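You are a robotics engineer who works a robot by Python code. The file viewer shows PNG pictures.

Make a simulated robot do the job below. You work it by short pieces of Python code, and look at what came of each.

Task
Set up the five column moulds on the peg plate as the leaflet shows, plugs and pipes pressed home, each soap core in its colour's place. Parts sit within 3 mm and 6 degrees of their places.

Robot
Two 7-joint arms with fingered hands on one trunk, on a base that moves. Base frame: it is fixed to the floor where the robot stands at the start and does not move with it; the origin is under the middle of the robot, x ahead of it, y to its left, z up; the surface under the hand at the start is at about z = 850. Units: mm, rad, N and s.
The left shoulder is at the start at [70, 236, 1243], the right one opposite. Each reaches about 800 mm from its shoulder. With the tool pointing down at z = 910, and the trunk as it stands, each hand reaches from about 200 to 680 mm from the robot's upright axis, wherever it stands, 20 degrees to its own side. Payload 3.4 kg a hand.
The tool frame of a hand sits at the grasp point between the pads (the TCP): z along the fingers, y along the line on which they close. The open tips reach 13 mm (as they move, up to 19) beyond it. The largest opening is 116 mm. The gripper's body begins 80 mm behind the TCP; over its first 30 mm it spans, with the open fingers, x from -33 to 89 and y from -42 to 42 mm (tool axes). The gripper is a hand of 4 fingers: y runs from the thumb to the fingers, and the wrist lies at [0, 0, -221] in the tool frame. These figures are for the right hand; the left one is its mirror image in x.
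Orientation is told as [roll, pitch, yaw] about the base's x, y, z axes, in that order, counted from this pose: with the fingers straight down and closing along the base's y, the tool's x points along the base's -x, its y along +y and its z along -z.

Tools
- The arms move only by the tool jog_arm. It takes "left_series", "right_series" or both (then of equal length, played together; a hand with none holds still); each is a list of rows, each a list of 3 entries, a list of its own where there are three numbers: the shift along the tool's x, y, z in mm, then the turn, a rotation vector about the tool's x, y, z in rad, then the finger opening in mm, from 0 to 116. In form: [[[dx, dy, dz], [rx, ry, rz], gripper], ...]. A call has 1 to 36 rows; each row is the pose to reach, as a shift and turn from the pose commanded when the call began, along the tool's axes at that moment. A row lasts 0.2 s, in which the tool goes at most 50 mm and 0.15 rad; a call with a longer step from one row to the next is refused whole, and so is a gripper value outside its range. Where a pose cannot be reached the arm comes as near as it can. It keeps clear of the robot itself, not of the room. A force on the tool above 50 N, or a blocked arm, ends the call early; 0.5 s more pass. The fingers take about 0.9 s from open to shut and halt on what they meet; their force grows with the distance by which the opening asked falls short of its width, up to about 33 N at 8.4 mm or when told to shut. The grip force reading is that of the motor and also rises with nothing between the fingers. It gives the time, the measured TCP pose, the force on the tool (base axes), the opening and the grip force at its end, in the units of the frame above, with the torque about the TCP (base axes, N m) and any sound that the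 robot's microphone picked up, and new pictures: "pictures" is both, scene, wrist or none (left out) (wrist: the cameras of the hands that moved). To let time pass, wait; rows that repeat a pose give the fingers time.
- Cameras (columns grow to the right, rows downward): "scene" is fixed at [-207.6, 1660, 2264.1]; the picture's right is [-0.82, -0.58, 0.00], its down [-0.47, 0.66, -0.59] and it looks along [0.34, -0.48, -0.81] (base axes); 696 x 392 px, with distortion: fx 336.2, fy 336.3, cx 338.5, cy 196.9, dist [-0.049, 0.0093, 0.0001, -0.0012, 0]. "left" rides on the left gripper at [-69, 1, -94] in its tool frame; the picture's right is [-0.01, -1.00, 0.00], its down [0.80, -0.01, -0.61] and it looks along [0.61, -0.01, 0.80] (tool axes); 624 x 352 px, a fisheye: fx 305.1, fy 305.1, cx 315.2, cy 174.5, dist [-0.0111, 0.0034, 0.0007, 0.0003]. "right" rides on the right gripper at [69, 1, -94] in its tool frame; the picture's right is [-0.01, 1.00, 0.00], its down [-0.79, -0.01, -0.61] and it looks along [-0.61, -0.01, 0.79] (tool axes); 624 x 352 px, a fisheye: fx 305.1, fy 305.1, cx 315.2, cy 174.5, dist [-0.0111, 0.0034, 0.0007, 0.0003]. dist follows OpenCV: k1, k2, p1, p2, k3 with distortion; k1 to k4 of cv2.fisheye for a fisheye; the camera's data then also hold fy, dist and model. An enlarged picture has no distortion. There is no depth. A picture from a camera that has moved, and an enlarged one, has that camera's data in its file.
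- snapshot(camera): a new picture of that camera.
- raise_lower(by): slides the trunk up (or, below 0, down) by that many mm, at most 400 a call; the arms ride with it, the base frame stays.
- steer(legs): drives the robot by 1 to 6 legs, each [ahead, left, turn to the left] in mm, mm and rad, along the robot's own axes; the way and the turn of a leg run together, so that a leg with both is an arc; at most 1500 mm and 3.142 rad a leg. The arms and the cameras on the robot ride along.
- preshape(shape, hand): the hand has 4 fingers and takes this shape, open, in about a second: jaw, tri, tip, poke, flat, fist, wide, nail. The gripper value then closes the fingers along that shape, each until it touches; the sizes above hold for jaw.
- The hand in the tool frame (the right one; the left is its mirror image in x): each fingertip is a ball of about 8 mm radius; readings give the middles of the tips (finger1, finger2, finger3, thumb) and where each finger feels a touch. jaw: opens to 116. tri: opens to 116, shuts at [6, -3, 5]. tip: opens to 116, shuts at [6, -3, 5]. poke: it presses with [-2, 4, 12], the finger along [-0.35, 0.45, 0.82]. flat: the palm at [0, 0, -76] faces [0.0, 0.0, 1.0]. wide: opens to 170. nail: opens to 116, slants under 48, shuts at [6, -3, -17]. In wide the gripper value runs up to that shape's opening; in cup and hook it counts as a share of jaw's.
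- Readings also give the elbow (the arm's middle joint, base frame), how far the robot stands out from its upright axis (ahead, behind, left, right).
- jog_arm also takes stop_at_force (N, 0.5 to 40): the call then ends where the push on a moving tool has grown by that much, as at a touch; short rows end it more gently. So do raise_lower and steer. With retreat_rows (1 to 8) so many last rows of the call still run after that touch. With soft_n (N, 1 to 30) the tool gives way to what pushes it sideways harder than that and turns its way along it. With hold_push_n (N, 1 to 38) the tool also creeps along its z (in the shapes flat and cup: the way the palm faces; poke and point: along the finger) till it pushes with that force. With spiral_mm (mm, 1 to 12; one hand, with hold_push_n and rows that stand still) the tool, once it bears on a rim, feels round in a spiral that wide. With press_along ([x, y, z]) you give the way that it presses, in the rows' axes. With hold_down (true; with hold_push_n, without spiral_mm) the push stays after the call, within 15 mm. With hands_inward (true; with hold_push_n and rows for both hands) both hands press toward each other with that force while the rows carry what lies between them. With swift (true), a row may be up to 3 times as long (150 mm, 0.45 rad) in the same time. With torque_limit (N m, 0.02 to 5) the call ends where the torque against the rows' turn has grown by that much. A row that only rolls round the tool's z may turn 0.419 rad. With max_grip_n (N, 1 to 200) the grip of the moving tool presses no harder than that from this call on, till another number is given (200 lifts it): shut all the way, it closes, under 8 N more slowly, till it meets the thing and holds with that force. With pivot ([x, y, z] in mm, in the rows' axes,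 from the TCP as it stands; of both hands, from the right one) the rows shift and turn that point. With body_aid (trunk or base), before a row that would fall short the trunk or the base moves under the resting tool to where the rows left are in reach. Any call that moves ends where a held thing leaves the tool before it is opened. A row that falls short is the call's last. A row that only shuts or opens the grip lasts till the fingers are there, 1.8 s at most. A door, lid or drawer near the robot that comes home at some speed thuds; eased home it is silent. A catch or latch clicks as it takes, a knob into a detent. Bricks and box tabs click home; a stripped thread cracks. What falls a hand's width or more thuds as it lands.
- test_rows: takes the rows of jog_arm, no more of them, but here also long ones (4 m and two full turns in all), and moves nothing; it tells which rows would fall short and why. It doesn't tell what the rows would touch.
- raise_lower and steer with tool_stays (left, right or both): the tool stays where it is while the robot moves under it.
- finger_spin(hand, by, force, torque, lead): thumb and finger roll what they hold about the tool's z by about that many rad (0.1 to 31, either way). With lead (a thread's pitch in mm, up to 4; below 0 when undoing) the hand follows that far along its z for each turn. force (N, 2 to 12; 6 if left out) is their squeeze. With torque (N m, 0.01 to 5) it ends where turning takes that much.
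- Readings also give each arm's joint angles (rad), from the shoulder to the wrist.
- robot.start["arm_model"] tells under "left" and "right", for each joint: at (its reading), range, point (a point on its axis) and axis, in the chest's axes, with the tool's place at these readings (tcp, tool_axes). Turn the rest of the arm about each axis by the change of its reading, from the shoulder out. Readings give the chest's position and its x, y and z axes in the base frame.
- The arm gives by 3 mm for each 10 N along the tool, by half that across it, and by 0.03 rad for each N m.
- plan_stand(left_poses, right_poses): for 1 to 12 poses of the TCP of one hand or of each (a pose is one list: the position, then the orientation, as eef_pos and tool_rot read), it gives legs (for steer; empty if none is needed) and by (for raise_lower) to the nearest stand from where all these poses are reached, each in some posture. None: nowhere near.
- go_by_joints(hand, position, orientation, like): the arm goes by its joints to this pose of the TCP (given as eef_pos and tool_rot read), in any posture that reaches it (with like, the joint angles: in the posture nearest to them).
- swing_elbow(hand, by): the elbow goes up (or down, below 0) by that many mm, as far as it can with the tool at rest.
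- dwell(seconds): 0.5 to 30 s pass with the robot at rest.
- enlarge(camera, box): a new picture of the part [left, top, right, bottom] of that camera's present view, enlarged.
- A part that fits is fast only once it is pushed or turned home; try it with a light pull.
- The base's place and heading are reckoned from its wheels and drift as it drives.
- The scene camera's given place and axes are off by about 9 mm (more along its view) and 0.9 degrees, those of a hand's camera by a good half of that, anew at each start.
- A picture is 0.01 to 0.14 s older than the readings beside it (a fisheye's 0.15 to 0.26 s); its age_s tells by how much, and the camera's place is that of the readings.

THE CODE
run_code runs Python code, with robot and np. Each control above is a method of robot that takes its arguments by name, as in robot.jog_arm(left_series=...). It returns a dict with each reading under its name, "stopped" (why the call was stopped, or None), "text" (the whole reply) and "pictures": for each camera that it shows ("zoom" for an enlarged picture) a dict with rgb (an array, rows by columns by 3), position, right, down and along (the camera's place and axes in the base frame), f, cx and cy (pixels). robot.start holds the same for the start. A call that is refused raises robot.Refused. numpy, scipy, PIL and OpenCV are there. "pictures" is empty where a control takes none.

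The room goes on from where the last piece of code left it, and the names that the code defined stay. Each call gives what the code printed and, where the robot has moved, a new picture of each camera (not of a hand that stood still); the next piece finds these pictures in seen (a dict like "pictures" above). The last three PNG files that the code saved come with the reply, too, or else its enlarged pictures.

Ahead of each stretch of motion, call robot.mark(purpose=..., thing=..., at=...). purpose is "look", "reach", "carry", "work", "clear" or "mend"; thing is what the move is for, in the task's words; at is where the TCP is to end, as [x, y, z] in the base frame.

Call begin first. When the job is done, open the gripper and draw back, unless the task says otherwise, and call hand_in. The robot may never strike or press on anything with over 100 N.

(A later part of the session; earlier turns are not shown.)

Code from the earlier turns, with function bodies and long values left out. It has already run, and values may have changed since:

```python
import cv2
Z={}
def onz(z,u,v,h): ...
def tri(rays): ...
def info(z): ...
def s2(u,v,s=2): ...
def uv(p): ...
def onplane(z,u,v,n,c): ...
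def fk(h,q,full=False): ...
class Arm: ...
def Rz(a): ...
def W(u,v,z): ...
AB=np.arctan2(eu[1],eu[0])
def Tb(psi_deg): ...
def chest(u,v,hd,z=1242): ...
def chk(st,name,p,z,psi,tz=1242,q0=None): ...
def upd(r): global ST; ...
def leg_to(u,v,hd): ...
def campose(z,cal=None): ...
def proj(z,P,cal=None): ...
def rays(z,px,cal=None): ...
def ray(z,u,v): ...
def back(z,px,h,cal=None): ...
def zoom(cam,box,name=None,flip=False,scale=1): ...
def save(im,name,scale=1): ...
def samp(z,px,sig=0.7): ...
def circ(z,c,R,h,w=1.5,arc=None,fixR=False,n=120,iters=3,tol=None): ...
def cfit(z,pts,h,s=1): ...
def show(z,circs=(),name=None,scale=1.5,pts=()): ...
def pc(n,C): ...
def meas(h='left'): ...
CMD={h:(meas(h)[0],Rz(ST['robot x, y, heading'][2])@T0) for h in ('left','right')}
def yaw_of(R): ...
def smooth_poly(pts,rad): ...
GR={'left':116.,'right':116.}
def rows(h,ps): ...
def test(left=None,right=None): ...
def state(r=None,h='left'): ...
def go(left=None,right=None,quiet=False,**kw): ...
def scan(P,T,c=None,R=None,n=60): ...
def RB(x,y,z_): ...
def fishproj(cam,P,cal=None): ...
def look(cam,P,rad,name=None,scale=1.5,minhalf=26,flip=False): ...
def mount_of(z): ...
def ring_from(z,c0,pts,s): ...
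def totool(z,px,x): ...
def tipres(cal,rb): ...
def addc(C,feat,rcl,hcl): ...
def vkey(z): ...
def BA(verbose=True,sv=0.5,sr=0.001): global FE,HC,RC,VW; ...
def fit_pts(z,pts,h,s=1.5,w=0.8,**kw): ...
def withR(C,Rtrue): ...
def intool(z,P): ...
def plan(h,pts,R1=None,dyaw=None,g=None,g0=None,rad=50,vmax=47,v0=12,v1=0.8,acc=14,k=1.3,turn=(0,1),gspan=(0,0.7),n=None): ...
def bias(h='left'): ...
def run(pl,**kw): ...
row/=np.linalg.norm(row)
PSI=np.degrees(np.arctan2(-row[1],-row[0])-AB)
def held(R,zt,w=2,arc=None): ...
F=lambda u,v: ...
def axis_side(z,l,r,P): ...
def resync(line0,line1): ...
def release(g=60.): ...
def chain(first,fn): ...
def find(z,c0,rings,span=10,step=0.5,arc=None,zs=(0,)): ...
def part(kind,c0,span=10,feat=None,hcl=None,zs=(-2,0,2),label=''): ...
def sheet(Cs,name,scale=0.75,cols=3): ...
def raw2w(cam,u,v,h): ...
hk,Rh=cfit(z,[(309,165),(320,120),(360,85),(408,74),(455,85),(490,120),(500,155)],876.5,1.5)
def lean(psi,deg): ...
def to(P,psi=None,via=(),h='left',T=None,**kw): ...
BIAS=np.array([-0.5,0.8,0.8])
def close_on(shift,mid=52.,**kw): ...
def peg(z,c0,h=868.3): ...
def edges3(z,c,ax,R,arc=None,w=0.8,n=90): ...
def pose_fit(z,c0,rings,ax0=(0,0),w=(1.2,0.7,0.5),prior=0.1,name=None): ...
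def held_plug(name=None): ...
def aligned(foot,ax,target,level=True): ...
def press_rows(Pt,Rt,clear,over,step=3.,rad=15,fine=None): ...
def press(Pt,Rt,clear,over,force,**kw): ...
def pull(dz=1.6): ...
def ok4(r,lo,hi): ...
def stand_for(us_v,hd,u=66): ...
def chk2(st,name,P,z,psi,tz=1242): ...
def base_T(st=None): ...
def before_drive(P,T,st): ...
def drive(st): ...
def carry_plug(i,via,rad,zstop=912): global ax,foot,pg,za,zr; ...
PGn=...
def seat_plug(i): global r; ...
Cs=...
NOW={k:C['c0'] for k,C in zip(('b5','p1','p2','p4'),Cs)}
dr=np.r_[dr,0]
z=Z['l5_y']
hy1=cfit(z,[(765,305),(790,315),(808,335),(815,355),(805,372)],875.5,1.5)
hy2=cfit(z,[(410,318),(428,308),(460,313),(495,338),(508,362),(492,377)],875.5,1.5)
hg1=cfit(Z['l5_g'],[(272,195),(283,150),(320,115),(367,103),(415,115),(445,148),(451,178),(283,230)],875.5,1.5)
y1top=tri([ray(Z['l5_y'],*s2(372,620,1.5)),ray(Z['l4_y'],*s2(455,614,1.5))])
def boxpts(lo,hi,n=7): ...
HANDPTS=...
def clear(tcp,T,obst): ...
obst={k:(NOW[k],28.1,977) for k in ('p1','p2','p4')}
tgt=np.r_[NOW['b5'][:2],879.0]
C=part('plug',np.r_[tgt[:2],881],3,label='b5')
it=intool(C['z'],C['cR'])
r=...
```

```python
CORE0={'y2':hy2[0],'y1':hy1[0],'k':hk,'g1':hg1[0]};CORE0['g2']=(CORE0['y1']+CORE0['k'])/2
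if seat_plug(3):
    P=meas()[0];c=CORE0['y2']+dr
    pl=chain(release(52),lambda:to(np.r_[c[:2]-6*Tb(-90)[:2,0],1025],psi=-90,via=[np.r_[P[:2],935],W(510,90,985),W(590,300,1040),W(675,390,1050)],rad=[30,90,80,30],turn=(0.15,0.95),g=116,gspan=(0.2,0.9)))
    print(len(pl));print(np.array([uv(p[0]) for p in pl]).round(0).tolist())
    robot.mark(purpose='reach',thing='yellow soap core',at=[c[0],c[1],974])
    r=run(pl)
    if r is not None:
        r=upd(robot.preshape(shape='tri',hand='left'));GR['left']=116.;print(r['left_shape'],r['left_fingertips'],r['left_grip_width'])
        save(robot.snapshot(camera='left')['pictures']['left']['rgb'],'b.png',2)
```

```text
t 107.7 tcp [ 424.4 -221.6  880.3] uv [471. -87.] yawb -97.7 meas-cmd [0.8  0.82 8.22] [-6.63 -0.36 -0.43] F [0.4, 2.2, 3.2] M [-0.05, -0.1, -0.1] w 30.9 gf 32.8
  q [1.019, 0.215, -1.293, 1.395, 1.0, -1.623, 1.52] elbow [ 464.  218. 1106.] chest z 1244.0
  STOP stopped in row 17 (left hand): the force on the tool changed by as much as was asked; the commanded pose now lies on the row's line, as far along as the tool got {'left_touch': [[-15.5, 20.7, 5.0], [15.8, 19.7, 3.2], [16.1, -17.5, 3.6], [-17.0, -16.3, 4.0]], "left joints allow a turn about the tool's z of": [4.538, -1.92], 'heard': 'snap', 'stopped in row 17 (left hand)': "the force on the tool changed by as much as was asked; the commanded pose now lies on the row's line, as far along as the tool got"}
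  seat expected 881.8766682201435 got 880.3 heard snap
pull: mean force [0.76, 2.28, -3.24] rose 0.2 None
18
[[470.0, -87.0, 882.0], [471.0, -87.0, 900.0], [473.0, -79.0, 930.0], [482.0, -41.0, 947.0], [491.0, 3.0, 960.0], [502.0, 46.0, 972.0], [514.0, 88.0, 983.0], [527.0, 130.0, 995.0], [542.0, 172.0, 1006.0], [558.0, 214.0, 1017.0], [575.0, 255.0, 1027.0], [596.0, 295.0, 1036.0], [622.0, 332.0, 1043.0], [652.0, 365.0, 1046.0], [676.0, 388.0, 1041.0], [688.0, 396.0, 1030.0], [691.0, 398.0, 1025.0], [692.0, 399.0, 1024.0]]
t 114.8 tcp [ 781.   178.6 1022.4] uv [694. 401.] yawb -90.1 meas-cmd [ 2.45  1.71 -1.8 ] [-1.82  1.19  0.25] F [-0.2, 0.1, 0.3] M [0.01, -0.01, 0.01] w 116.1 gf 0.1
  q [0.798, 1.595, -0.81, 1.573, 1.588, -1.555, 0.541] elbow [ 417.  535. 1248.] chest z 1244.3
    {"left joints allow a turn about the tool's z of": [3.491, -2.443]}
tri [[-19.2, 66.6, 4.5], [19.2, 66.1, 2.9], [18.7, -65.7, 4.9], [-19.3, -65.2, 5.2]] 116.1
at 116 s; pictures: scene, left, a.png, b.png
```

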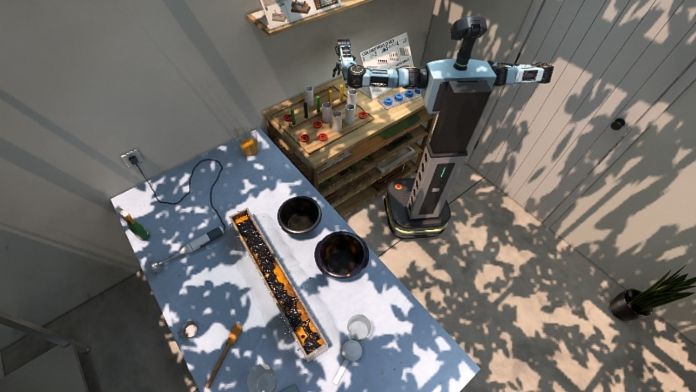

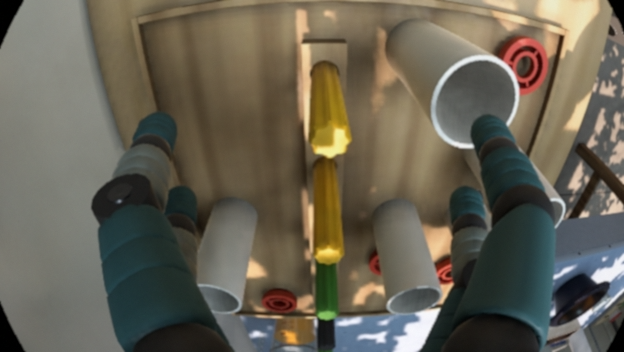

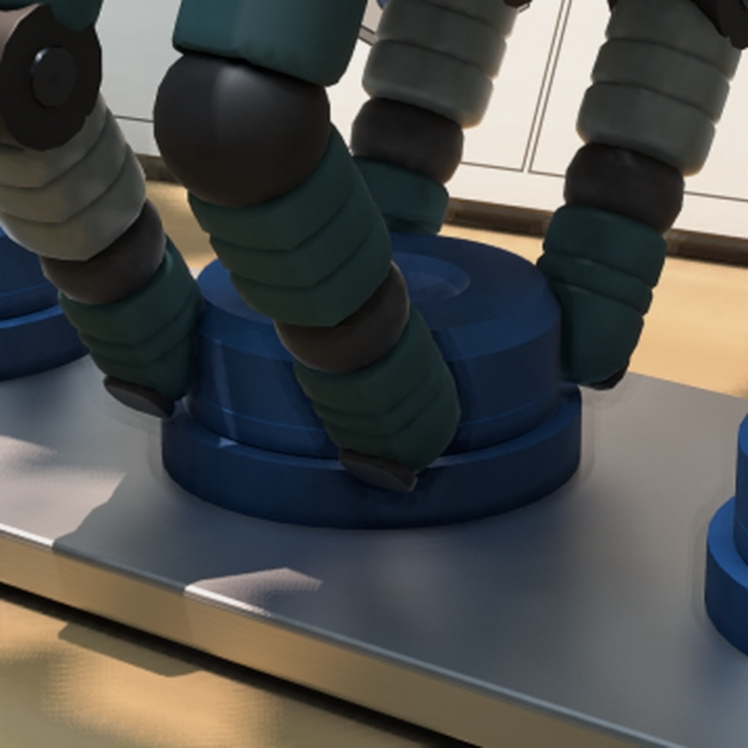

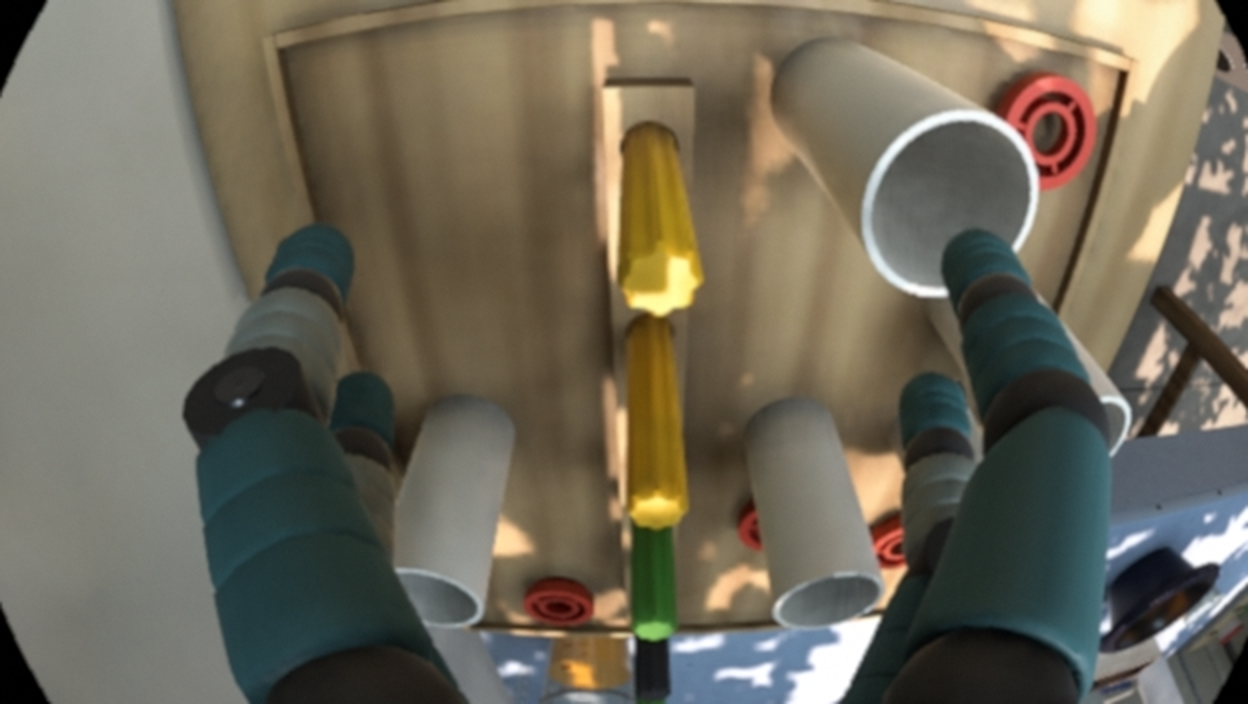

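```python
def star_xy(a0,Rp=9.7,Rv=8.1,n=96):
    th=np.linspace(0,2*np.pi,n,endpoint=False);rr=Rv+(Rp-Rv)*(0.5+0.5*np.cos(8*(th-a0)))**1.5
    return th,rr
def core_top(c0,span=5,h=985.,name=None):
    z=look('left',np.r_[c0[:2],h],18);g=np.arange(-span,span+.01,0.25);G=np.stack(np.meshgrid(g,g),-1).reshape(-1,2);best=(-1,)
    for a0 in np.radians(np.arange(0,45,3)):
        th,rr=star_xy(a0,n=64);e=np.stack([np.cos(th),np.sin(th),0*th],1);Cc=np.r_[c0[:2],h]+np.c_[G,0*G[:,0]]
        I=[samp(z,proj(z,(Cc[:,None,:]+e*(rr+s_)[:,None]).reshape(-1,3)),1.2).reshape(len(G),-1,3) for s_ in (-.3,.3)]
        sc=np.sqrt(np.nan_to_num(np.linalg.norm(I[0]-I[1],axis=2))).mean(1)
        if sc.max()>best[0]: best=(sc.max(),Cc[sc.argmax()],a0)
    _,c,a0=best;th,rr=star_xy(a0)
    im=show(z,[],None,1.2)
    for p in (proj(z,c+np.stack([rr*np.cos(th),rr*np.sin(th),0*th],1))+.5)*1.2-.5: cv2.circle(im,(int(p[0]*16),int(p[1]*16)),16,(255,0,255),-1,cv2.LINE_AA,4)
    if name: save(im,name)
    ang=(np.degrees(a0-AB)+22.5)%45-22.5
    print('core top',c,'uv',uv(c)[:2],'star angle to the bench %.0f'%ang);return c,ang
ct,ang=core_top(CORE0['y2']+dr,name='a.png')
zz=look('left',np.r_[(CORE0['y2']+dr)[:2],876],20)
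Ch=circ(zz,CORE0['y2']+dr,12.0,875.5,w=2.5,arc=(np.degrees(AB)-90,85),fixR=True);pc('hole',Ch);show(zz,[Ch],'b.png',1.2)
Cp=part('pipe',NOW['p1'],4,label='p1')
ct1,ang1=core_top(CORE0['y1']+dr,name='c.png')
```

```text
core top [778.82 185.42 985.  ] uv [689.46 406.92] star angle to the bench 2
hole (array([778.96, 185.57, 875.5 ]), 'R 12.00 rms 0.07 frac 0.98')
p1 at given height [696.2  188.81 977.  ] uv [609.5 385.8] | by radius [695.97 189.08 976.52] rms 0.06 frac 0.87
core top [804.02 273.41 985.  ] uv [687.59 498.43] star angle to the bench 2
at 116 s; pictures: a.png, b.png, c.png
```

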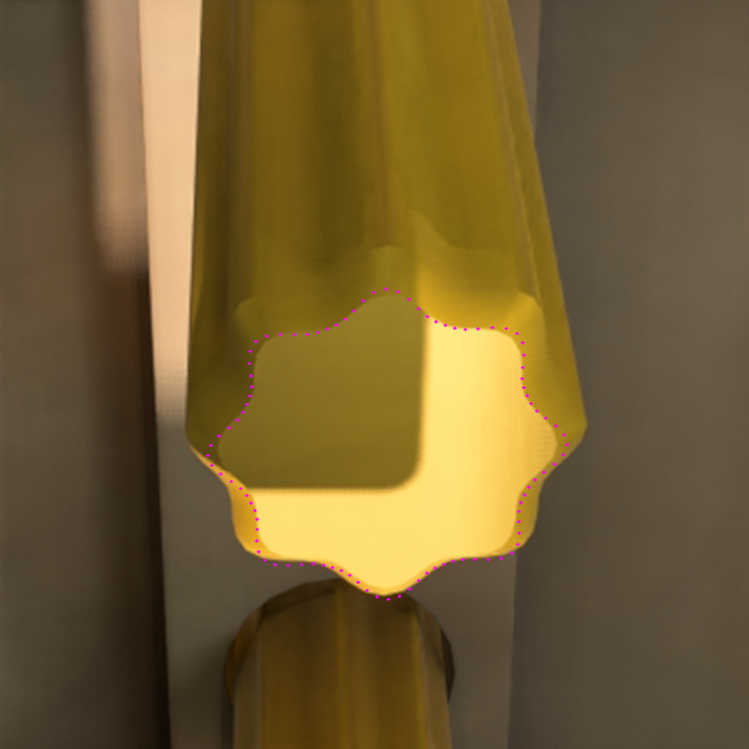

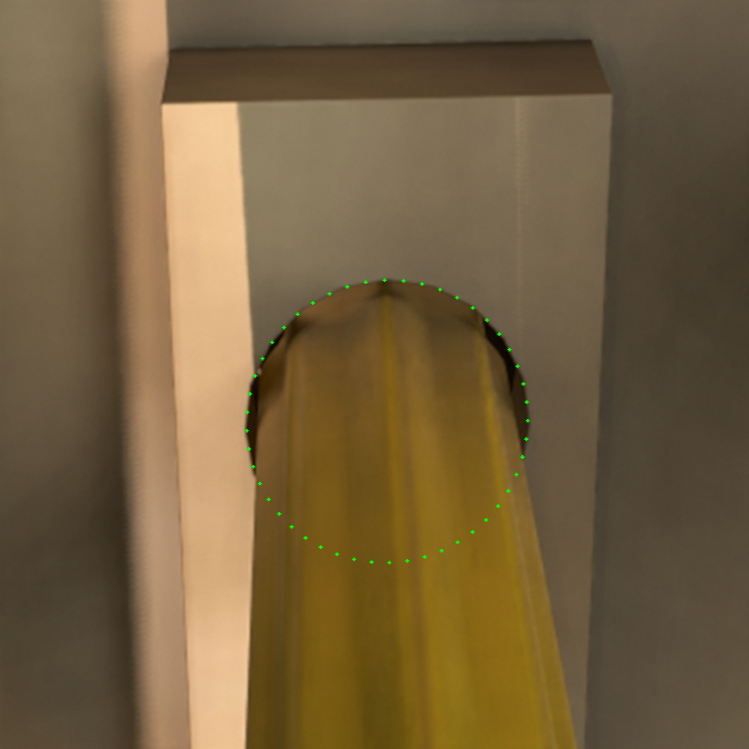

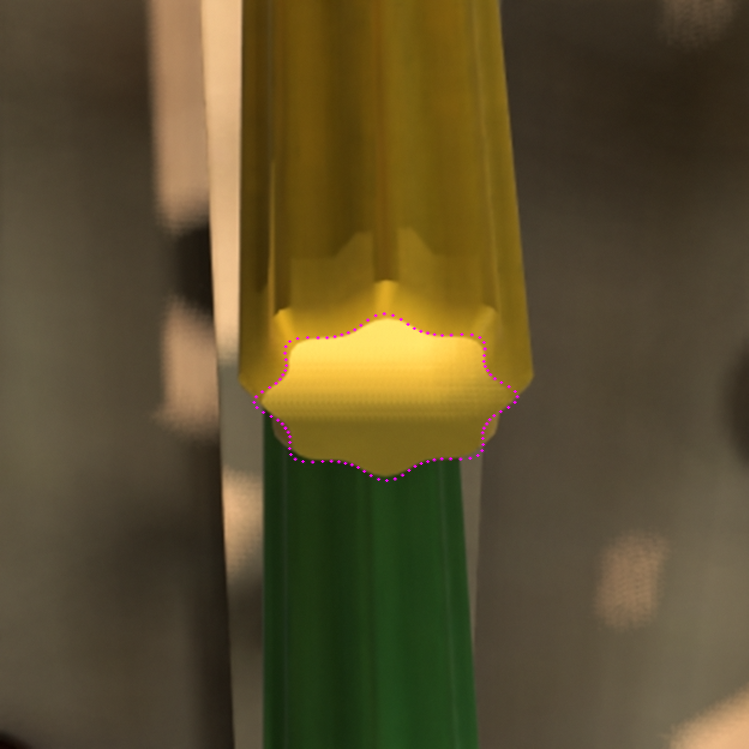

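```python
GC=np.array([-6.,-3,0])
T=Tb(-89);tgt=np.r_[779.3,185.2,976.]-T@GC
pl=to(tgt,T=T,via=[tgt+[0,0,30]],rad=15,v0=3,acc=5,v1=0.8,g=44,gspan=(0,0.25),turn=(0,0.5))
print([(round(p[0][2]),round(p[2])) for p in pl])
pl[0]=(pl[0][0],pl[0][1],80.);pl[1]=(pl[1][0],pl[1][1],52.)
r=run(pl);print(r['left_fingertips'])
```

```text
[(1020, 86), (1011, 44), (997, 44), (983, 44), (977, 44), (975, 44)]
t 117.6 tcp [784.7 189.6 973.8] uv [694. 413.] yawb -89.0 meas-cmd [ 0.35  0.27 -1.4 ] [1.48 5.36 1.79] F [0.7, -1.1, -0.4] M [0.01, 0.02, -0.01] w 42.4 gf 0.0
  q [0.721, 1.588, -0.88, 1.529, 1.593, -1.414, 0.522] elbow [ 417.  534. 1242.] chest z 1244.3
    {"left joints allow a turn about the tool's z of": [3.491, -2.443]}
[[-18.4, 29.7, 5.1], [19.3, 28.7, 5.2], [18.4, -30.1, 5.2], [-18.9, -30.5, 5.4]]
at 118 s; pictures: scene, left
```

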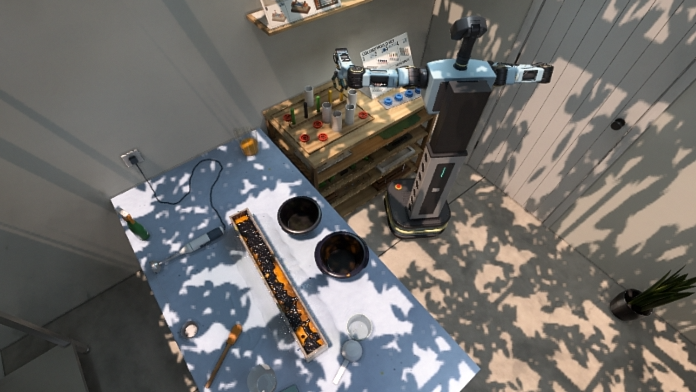

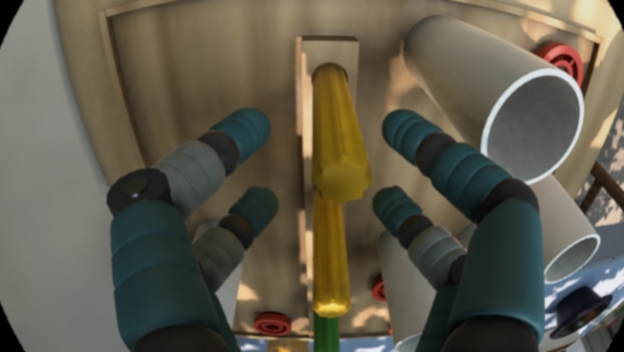

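```python
def star_xy(a0,Rp=9.3,Rv=7.9,n=96):
    th=np.linspace(0,2*np.pi,n,endpoint=False);rr=Rv+(Rp-Rv)*(0.5+0.5*np.cos(8*(th-a0)))**1.3
    return th,rr
ct,ang=core_top(np.array([779.,185.4,985]),name='a.png')
zz=look('left',np.r_[779,185.5,876],20)
Ch=circ(zz,np.r_[779,185.5,875.5],12.0,875.5,w=2.5,arc=(np.degrees(AB)-90,85),fixR=True);pc('hole',Ch);show(zz,[Ch],'b.png',1.2)
print(intool(zz,ct),intool(zz,Ch['c']))
```

```text
core top [778.25 184.65 985.  ] uv [689.15 406.02] star angle to the bench 2
hole (array([778.52, 185.57, 875.5 ]), 'R 12.00 rms 0.07 frac 1.00')
[ -6.26  -5.09 -12.23] [-5.24 -5.04 97.27]
at 118 s; pictures: a.png, b.png
```

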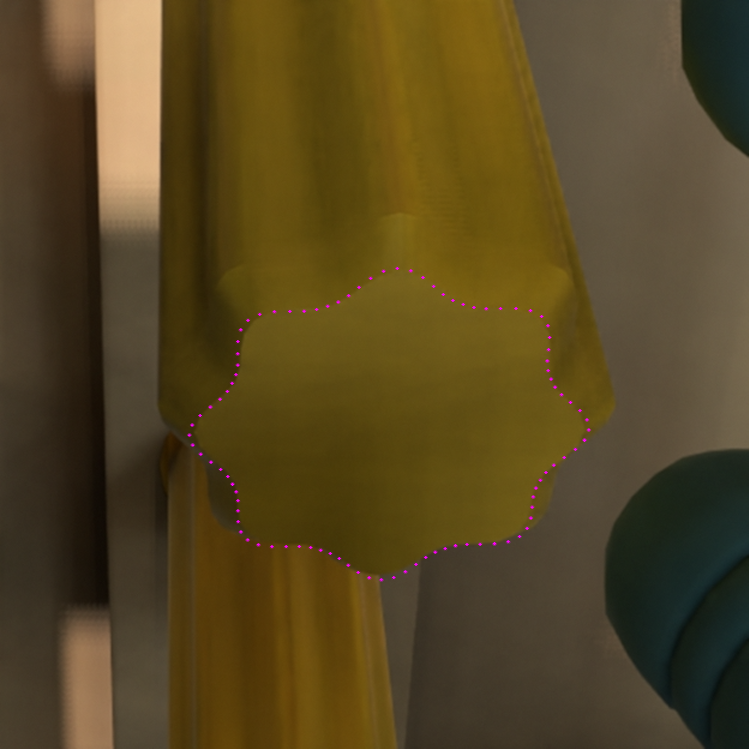

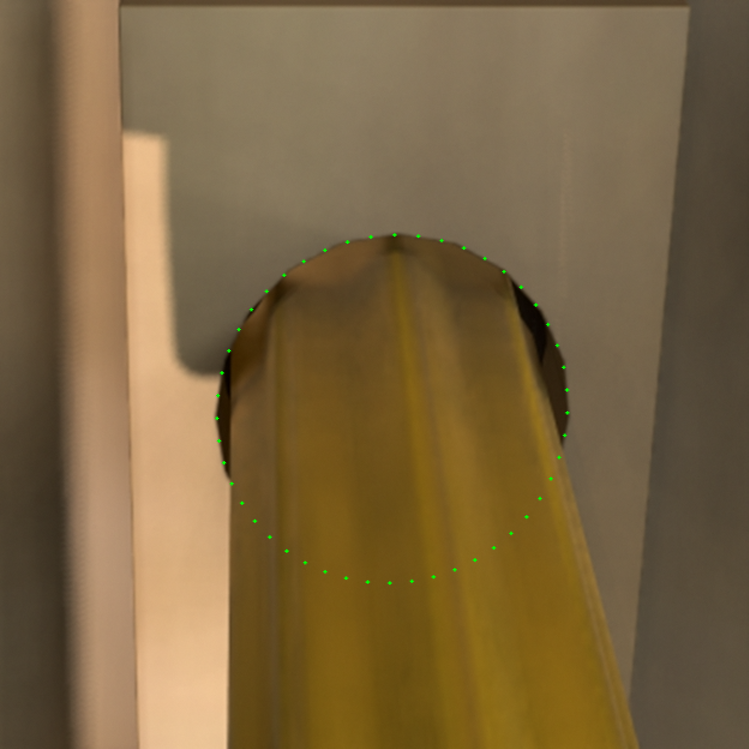

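```python
Pc,Rc=CMD['left'];P1=Pc+Rc@np.array([13.4,-5.1,0.])
pl=[(Pc+0.55*(P1-Pc),Rc,44.),(Pc+0.95*(P1-Pc),Rc,38.),(P1,Rc,32.)]
r=go(pl,max_grip_n=10);print(r['left_fingertips'])
ft=np.array(r['left_fingertips'])
if abs(ft[0,0]+19)<2.5 and abs(ft[3,0]+19)<2.5:
    r=go([(P1,Rc,0.)]);print(r['left_fingertips'])
zz=look('left',np.r_[779,185.5,960],30,'a.png')
```

```text
t 119.3 tcp [783.9 204.5 972.8] uv [689. 427.] yawb -88.8 meas-cmd [ 0.69  0.88 -2.37] [1.87 3.16 4.79] F [0.2, 0.9, -0.1] M [-0.02, 0.05, 0.01] w 30.5 gf 0.1
  q [0.703, 1.642, -0.901, 1.546, 1.634, -1.377, 0.496] elbow [ 414.  540. 1253.] chest z 1244.3
    {"left joints allow a turn about the tool's z of": [3.491, -2.443]}
[[-19.6, 23.7, 5.1], [19.4, 23.6, 4.6], [18.5, -22.8, 4.8], [-18.6, -23.2, 5.5]]
t 120.6 tcp [783.9 204.5 972.7] uv [689. 427.] yawb -88.8 meas-cmd [ 0.69  0.88 -2.47] [1.87 3.16 4.79] F [0.0, 0.2, 0.7] M [-0.02, 0.03, -0.01] w 12.0 gf 1.7
  q [0.703, 1.642, -0.901, 1.546, 1.634, -1.375, 0.496] elbow [ 414.  540. 1253.] chest z 1244.3
    {'left_mean force': [-0.16, -0.13, -0.11], 'left_touch': [[-19.3, 11.8, 5.0], None, None, [-19.1, -9.8, 4.8]], 'right_mean force': [-0.11, 0.04, 0.19], "left joints allow a turn about the tool's z of": [3.491, -2.443]}
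[[-18.5, 20.7, 4.4], [18.8, 9.1, 4.9], [18.9, -8.0, 5.2], [-18.7, -17.3, 5.6]]
at 121 s; pictures: scene, left, a.png
```

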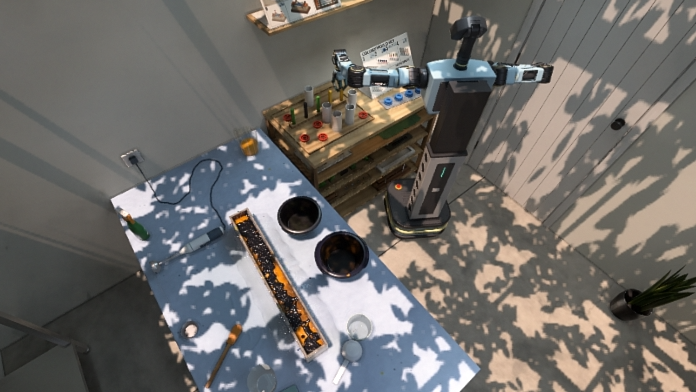

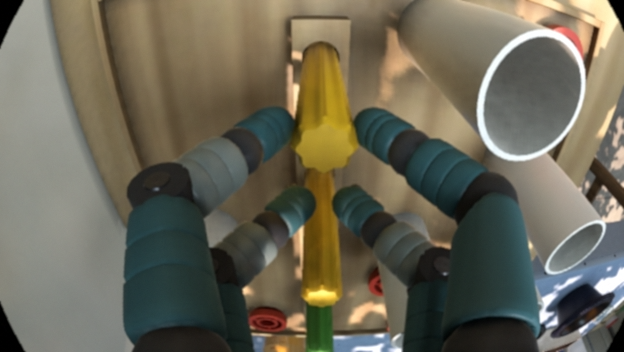

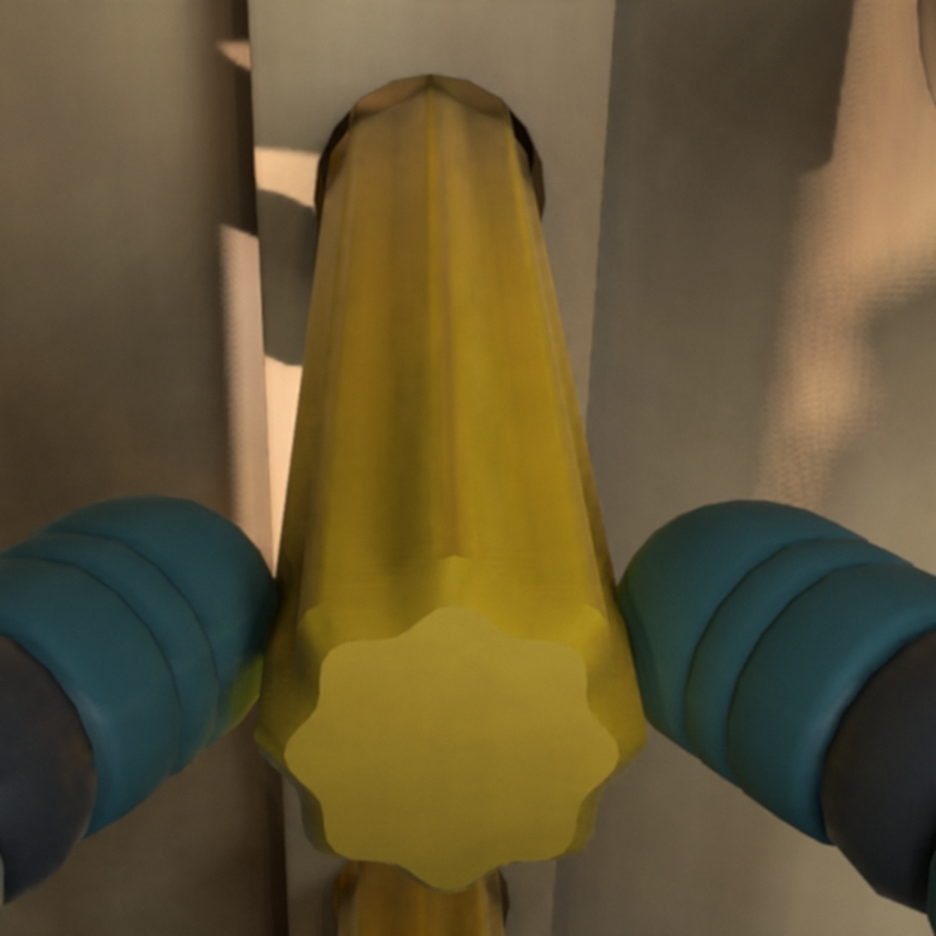

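```python
robot.mark(purpose='carry',thing='yellow soap core',at=[PGn[3][0],PGn[3][1],990])
Pc,Rc=CMD['left']
r=go([(Pc+[0,0,dz],Rc,0.) for dz in (1,4,9,14)]);print(r['left_fingertips'])
zz=look('left',np.r_[779,185.5,970],30,'a.png')
```

```text
t 122.0 tcp [783.5 204.6 987.9] uv [688. 427.] yawb -89.1 meas-cmd [ 0.29  0.98 -1.27] [ 1.2   4.4  -0.21] F [0.9, -0.6, -1.4] M [0.03, 0.0, -0.01] w 12.0 gf 9.8
  q [0.719, 1.653, -0.88, 1.552, 1.639, -1.414, 0.496] elbow [ 406.  539. 1256.] chest z 1244.3
    {'left_touch': [[-18.6, 11.9, 4.0], None, None, [-18.8, -10.1, 3.4]], "left joints allow a turn about the tool's z of": [3.491, -2.443]}
[[-18.6, 18.0, 3.9], [19.0, 6.6, 4.1], [18.9, -5.3, 3.6], [-19.2, -14.9, 3.9]]
at 122 s; pictures: scene, left, a.png
```

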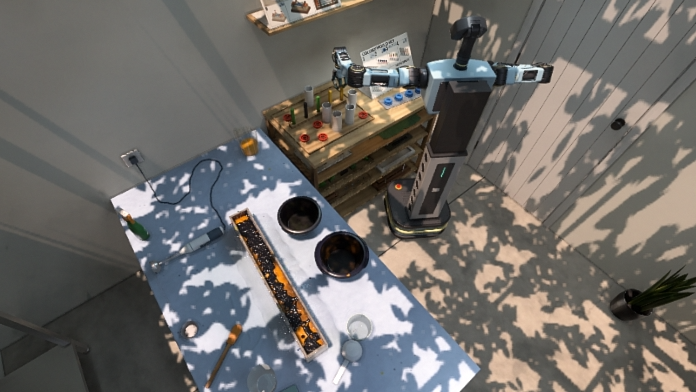

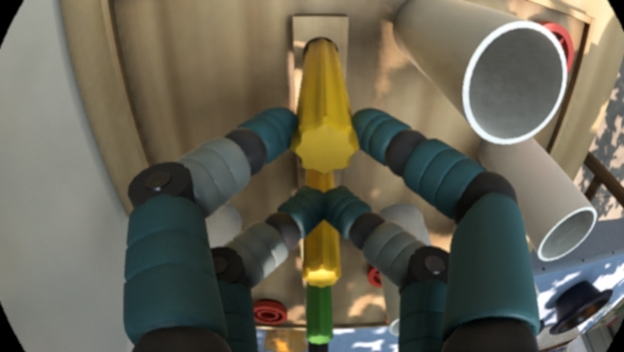

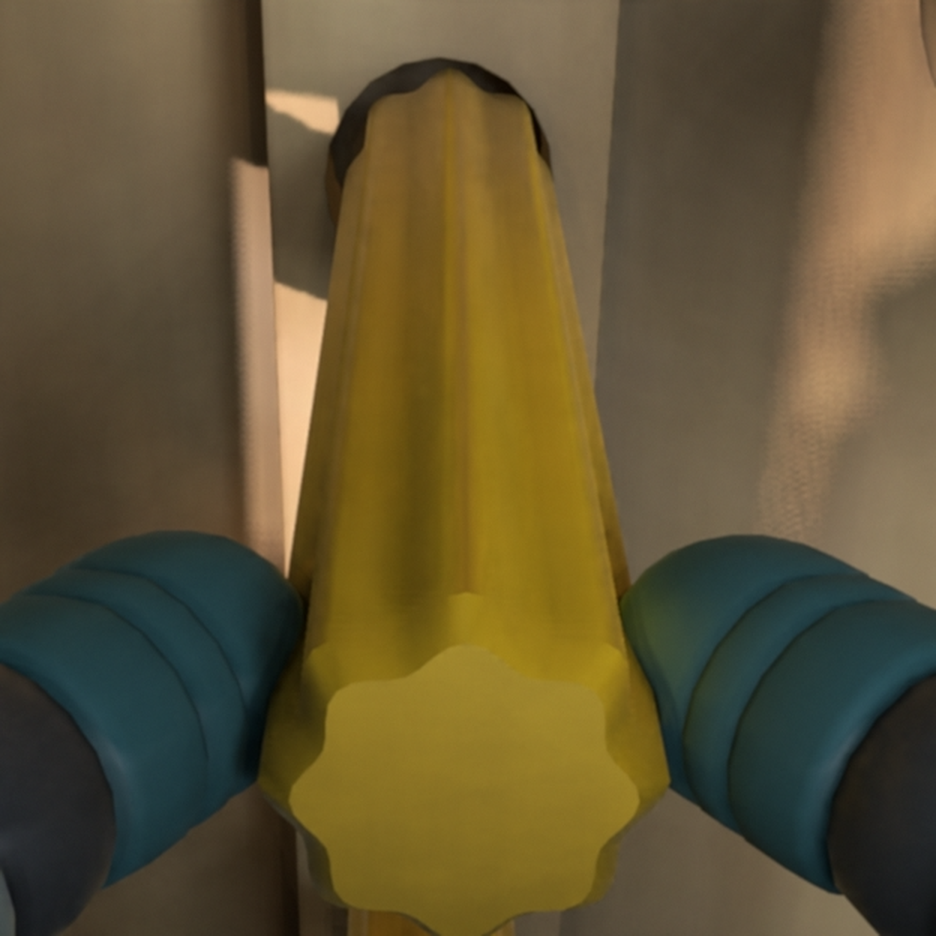

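```python
def corepath(cpts,psi_end,off=np.array([-19.,1,0]),**kw):
    """way points of the core's axis (xy) with TCP heights"""
    T=Tb(psi_end);pts=[np.array(p,float)-T@off for p in cpts]
    return to(pts[-1],psi=psi_end,via=pts[:-1],**kw)
PGn[3]=(PGn[3]+np.array([426.9,-220.4,868.3]))/2
P=CMD['left'][0]+BIAS;c0=P+CMD['left'][1]@np.array([-19,1,0])
T=Tb(PSI);c0=P+T@np.array([-19,1,0])
pl=corepath([np.r_[c0[:2],1030],W(686,345,1032),W(565,265,1032),W(490,20,1032),np.r_[PGn[3][:2],1018]],PSI,rad=[20,40,70,60],vmax=38,acc=8,v0=6,turn=(0.1,0.8))
print(len(pl));print(np.array([uv(p[0]) for p in pl]).round(0).tolist())
r=run(pl);print(r['left_fingertips'])
za=look('left',np.r_[PGn[3][:2],890],34,'a.png')
zr=look('right',[np.r_[PGn[3][:2],880],np.r_[PGn[3][:2],1030]],30,'b.png',flip=True,scale=2)
zr2=look('right',[np.r_[PGn[3][:2],880],np.r_[PGn[3][:2],910]],30,'c.png',flip=True,scale=1.5)
```

```text
21
[[688.0, 426.0, 999.0], [688.0, 425.0, 1015.0], [688.0, 408.0, 1030.0], [685.0, 377.0, 1031.0], [664.0, 348.0, 1031.0], [634.0, 328.0, 1031.0], [605.0, 306.0, 1031.0], [580.0, 280.0, 1031.0], [560.0, 250.0, 1031.0], [547.0, 216.0, 1031.0], [536.0, 181.0, 1031.0], [525.0, 146.0, 1031.0], [515.0, 112.0, 1031.0], [504.0, 77.0, 1031.0], [495.0, 42.0, 1029.0], [487.0, 6.0, 1027.0], [482.0, -23.0, 1023.0], [478.0, -46.0, 1020.0], [476.0, -61.0, 1018.0], [475.0, -66.0, 1017.0], [475.0, -68.0, 1017.0]]
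t 127.3 tcp [ 435.3 -203.9 1016.5] uv [476. -66.] yawb -97.7 meas-cmd [ 1.67  0.65 -0.7 ] [-1.21  2.58  0.02] F [-0.1, -0.1, -1.5] M [0.01, -0.01, -0.01] w 11.1 gf 4.8
  q [1.299, 0.344, -1.264, 1.621, 1.316, -1.784, 1.635] elbow [ 502.  237. 1179.] chest z 1243.4
    {'left_touch': [[-18.5, 11.7, 4.9], None, None, [-19.4, -9.4, 4.9]], "left joints allow a turn about the tool's z of": [4.538, -1.396]}
[[-19.0, 17.8, 5.4], [18.5, 7.2, 3.5], [19.3, -5.6, 3.8], [-18.0, -16.2, 3.4]]
at 127 s; pictures: scene, left, a.png, b.png, c.png
```

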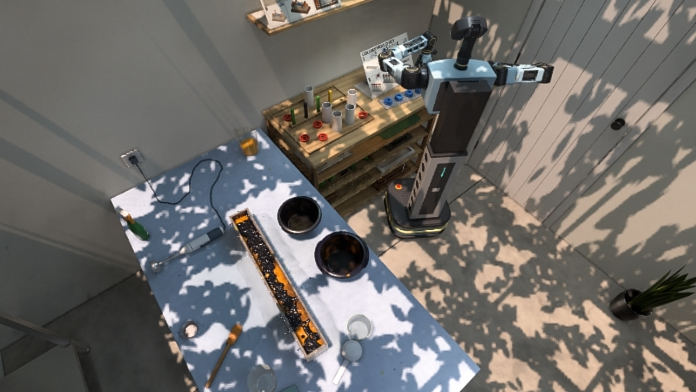

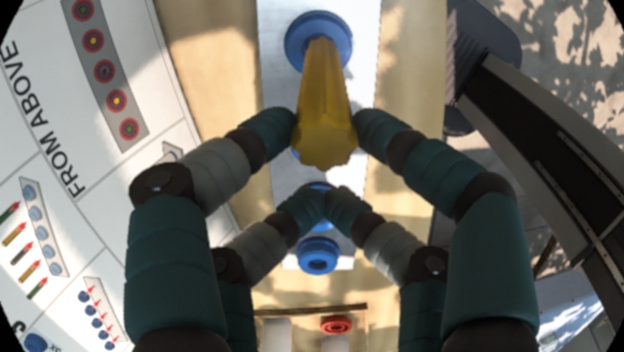

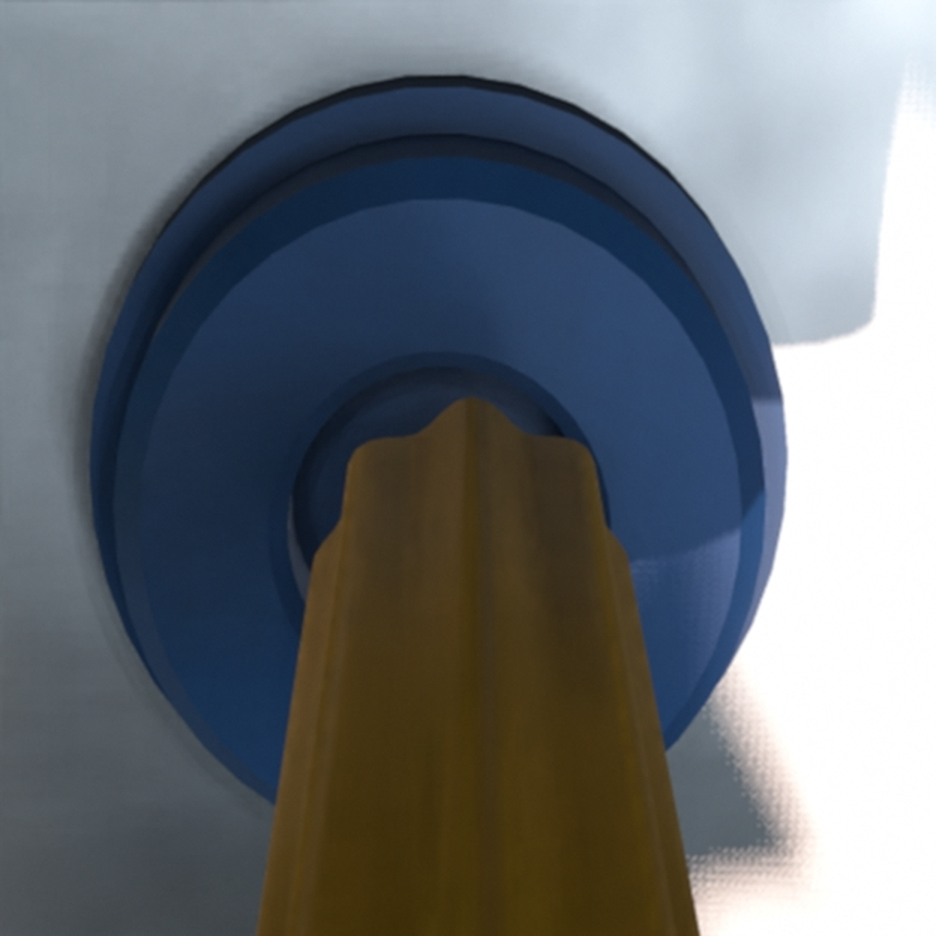

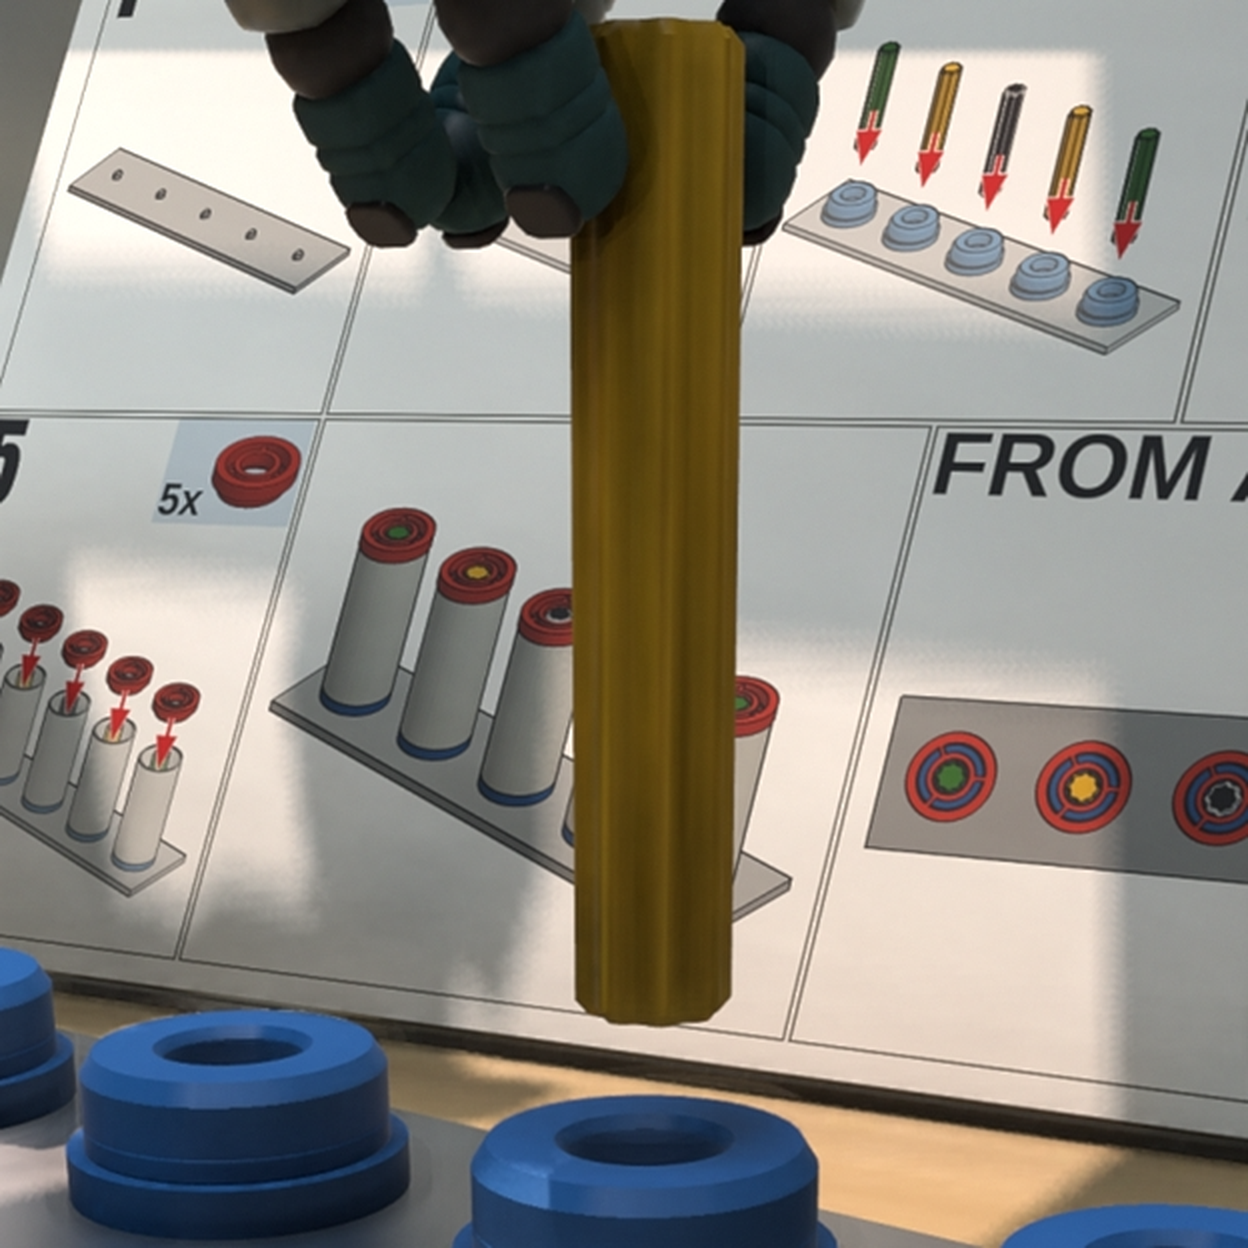

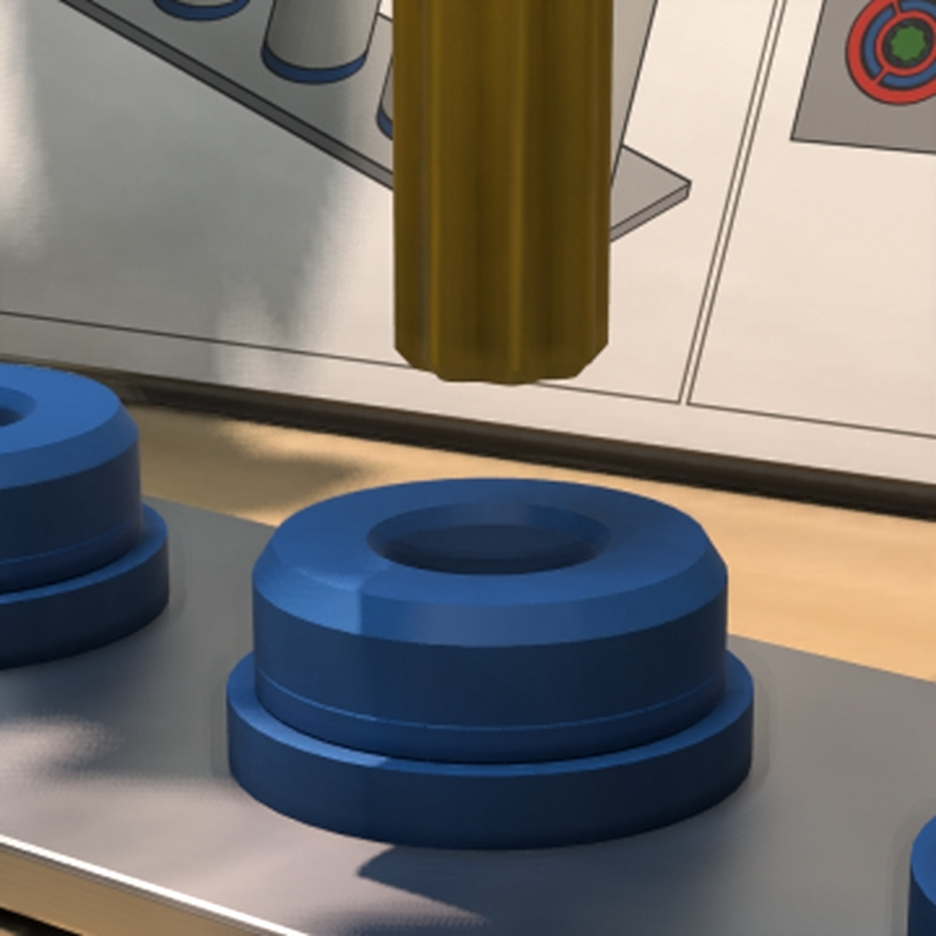

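```python
def socket(z,c0,h=884.6):
    toward=np.degrees(np.arctan2(*(campose(z)[0]-c0)[[1,0]]))
    c=find(z,np.r_[c0[:2],h],[(22.8,0),(12.93,0),(24.95,-3.3),(28.05,-15.8)],8,0.3,arc=(toward,95))
    C=circ(z,c,22.8,h,w=0.7,arc=(toward,125));pc('plug top',C);C['cR']=withR(C,22.82);print('   by radius',C['cR']);return C
def star_fit(z,c0,Rp,Rv,arc,span=5,angs=np.arange(0,45,2.5)):
    g=np.arange(-span,span+.01,0.2);G=np.stack(np.meshgrid(g,g),-1).reshape(-1,2);best=(-1,)
    for a0 in np.radians(angs):
        th,rr=star_xy(a0,Rp,Rv,n=120)
        if arc: m=abs((np.degrees(th)-arc[0]+180)%360-180)<arc[1];th,rr=th[m],rr[m]
        e=np.stack([np.cos(th),np.sin(th),0*th],1);Cc=np.array(c0)+np.c_[G,0*G[:,0]]
        I=[samp(z,proj(z,(Cc[:,None,:]+e*(rr+s_)[:,None]).reshape(-1,3)),1.0).reshape(len(G),-1,3) for s_ in (-.25,.25)]
        sc=np.sqrt(np.nan_to_num(np.linalg.norm(I[0]-I[1],axis=2))).mean(1)
        if sc.max()>best[0]: best=(sc.max(),Cc[sc.argmax()],a0,e*rr[:,None])
    return best[1],best[2],best[1]+best[3]
def dots(im,z,P,scale,col=(255,0,255)):
    for p in (proj(z,P)+.5)*scale-.5: cv2.circle(im,(int(p[0]*16),int(p[1]*16)),16,col,-1,cv2.LINE_AA,4)
    return im
Cs_=socket(za,PGn[3]);sk=Cs_['c']
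G15=lambda u,v:s2(935-u,935-v,1.5)
a_=axis_side(zr2,G15(395,346),G15(608,343),sk);b_=axis_side(zr2,G15(366,538),G15(611,538),sk);print('side: shoulder',a_,'socket',b_,'d',b_[0]-a_[0])
t_=axis_side(zr,F(572,240),F(742,240),sk);u_=axis_side(zr,F(576,1000),F(732,1000),sk);print('side axis',t_,u_,'top',axis_side(zr,F(595,25),F(730,27),sk))
hs_=884.6+(a_[0]-b_[0])[2]
toward=np.degrees(np.arctan2(-row[1],-row[0]))
cb,a0,out=star_fit(za,np.r_[sk[:2],hs_],11.05,9.45,(toward,55));print('core shoulder',cb,'in tool',intool(za,cb),'d',sk-cb,'star',(np.degrees(a0)-toward+22.5)%45-22.5)
save(dots(show(za,[Cs_]),za,out,1.5),'a.png')
print('top in tool');ct,_=core_top(meas()[0]+Tb(PSI)@np.array([-19,1,0]),h=meas()[0][2]+12,name='b.png');print(intool(za,ct))
```

```text
plug top (array([ 427.32, -220.72,  884.6 ]), 'R 22.79 rms 0.03 frac 0.99')
   by radius [ 427.34 -220.65  884.26]
side: shoulder (array([ 427.95, -223.38,  902.68]), np.float64(11.06678322004862)) socket (array([ 427.63, -222.04,  881.63]), np.float64(12.98627579429825)) d [ -0.32   1.35 -21.05]
side axis (array([ 428.06, -223.86, 1002.44]), np.float64(10.914002037486052)) (array([ 427.97, -223.48,  902.25]), np.float64(11.087418109256067)) top (array([ 428.22, -224.53, 1027.25]), np.float64(8.440136551897217))
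core shoulder [ 424.52 -222.72  905.65] in tool [-20.34  -0.25 111.65] d [  2.8    2.   -21.05] star -0.29260950233197036
top in tool
core top [ 426.02 -222.83 1028.5 ] uv [472.79 -87.24] star angle to the bench -7
[-20.32   1.4  -11.2 ]
at 127 s; pictures: a.png, b.png
```

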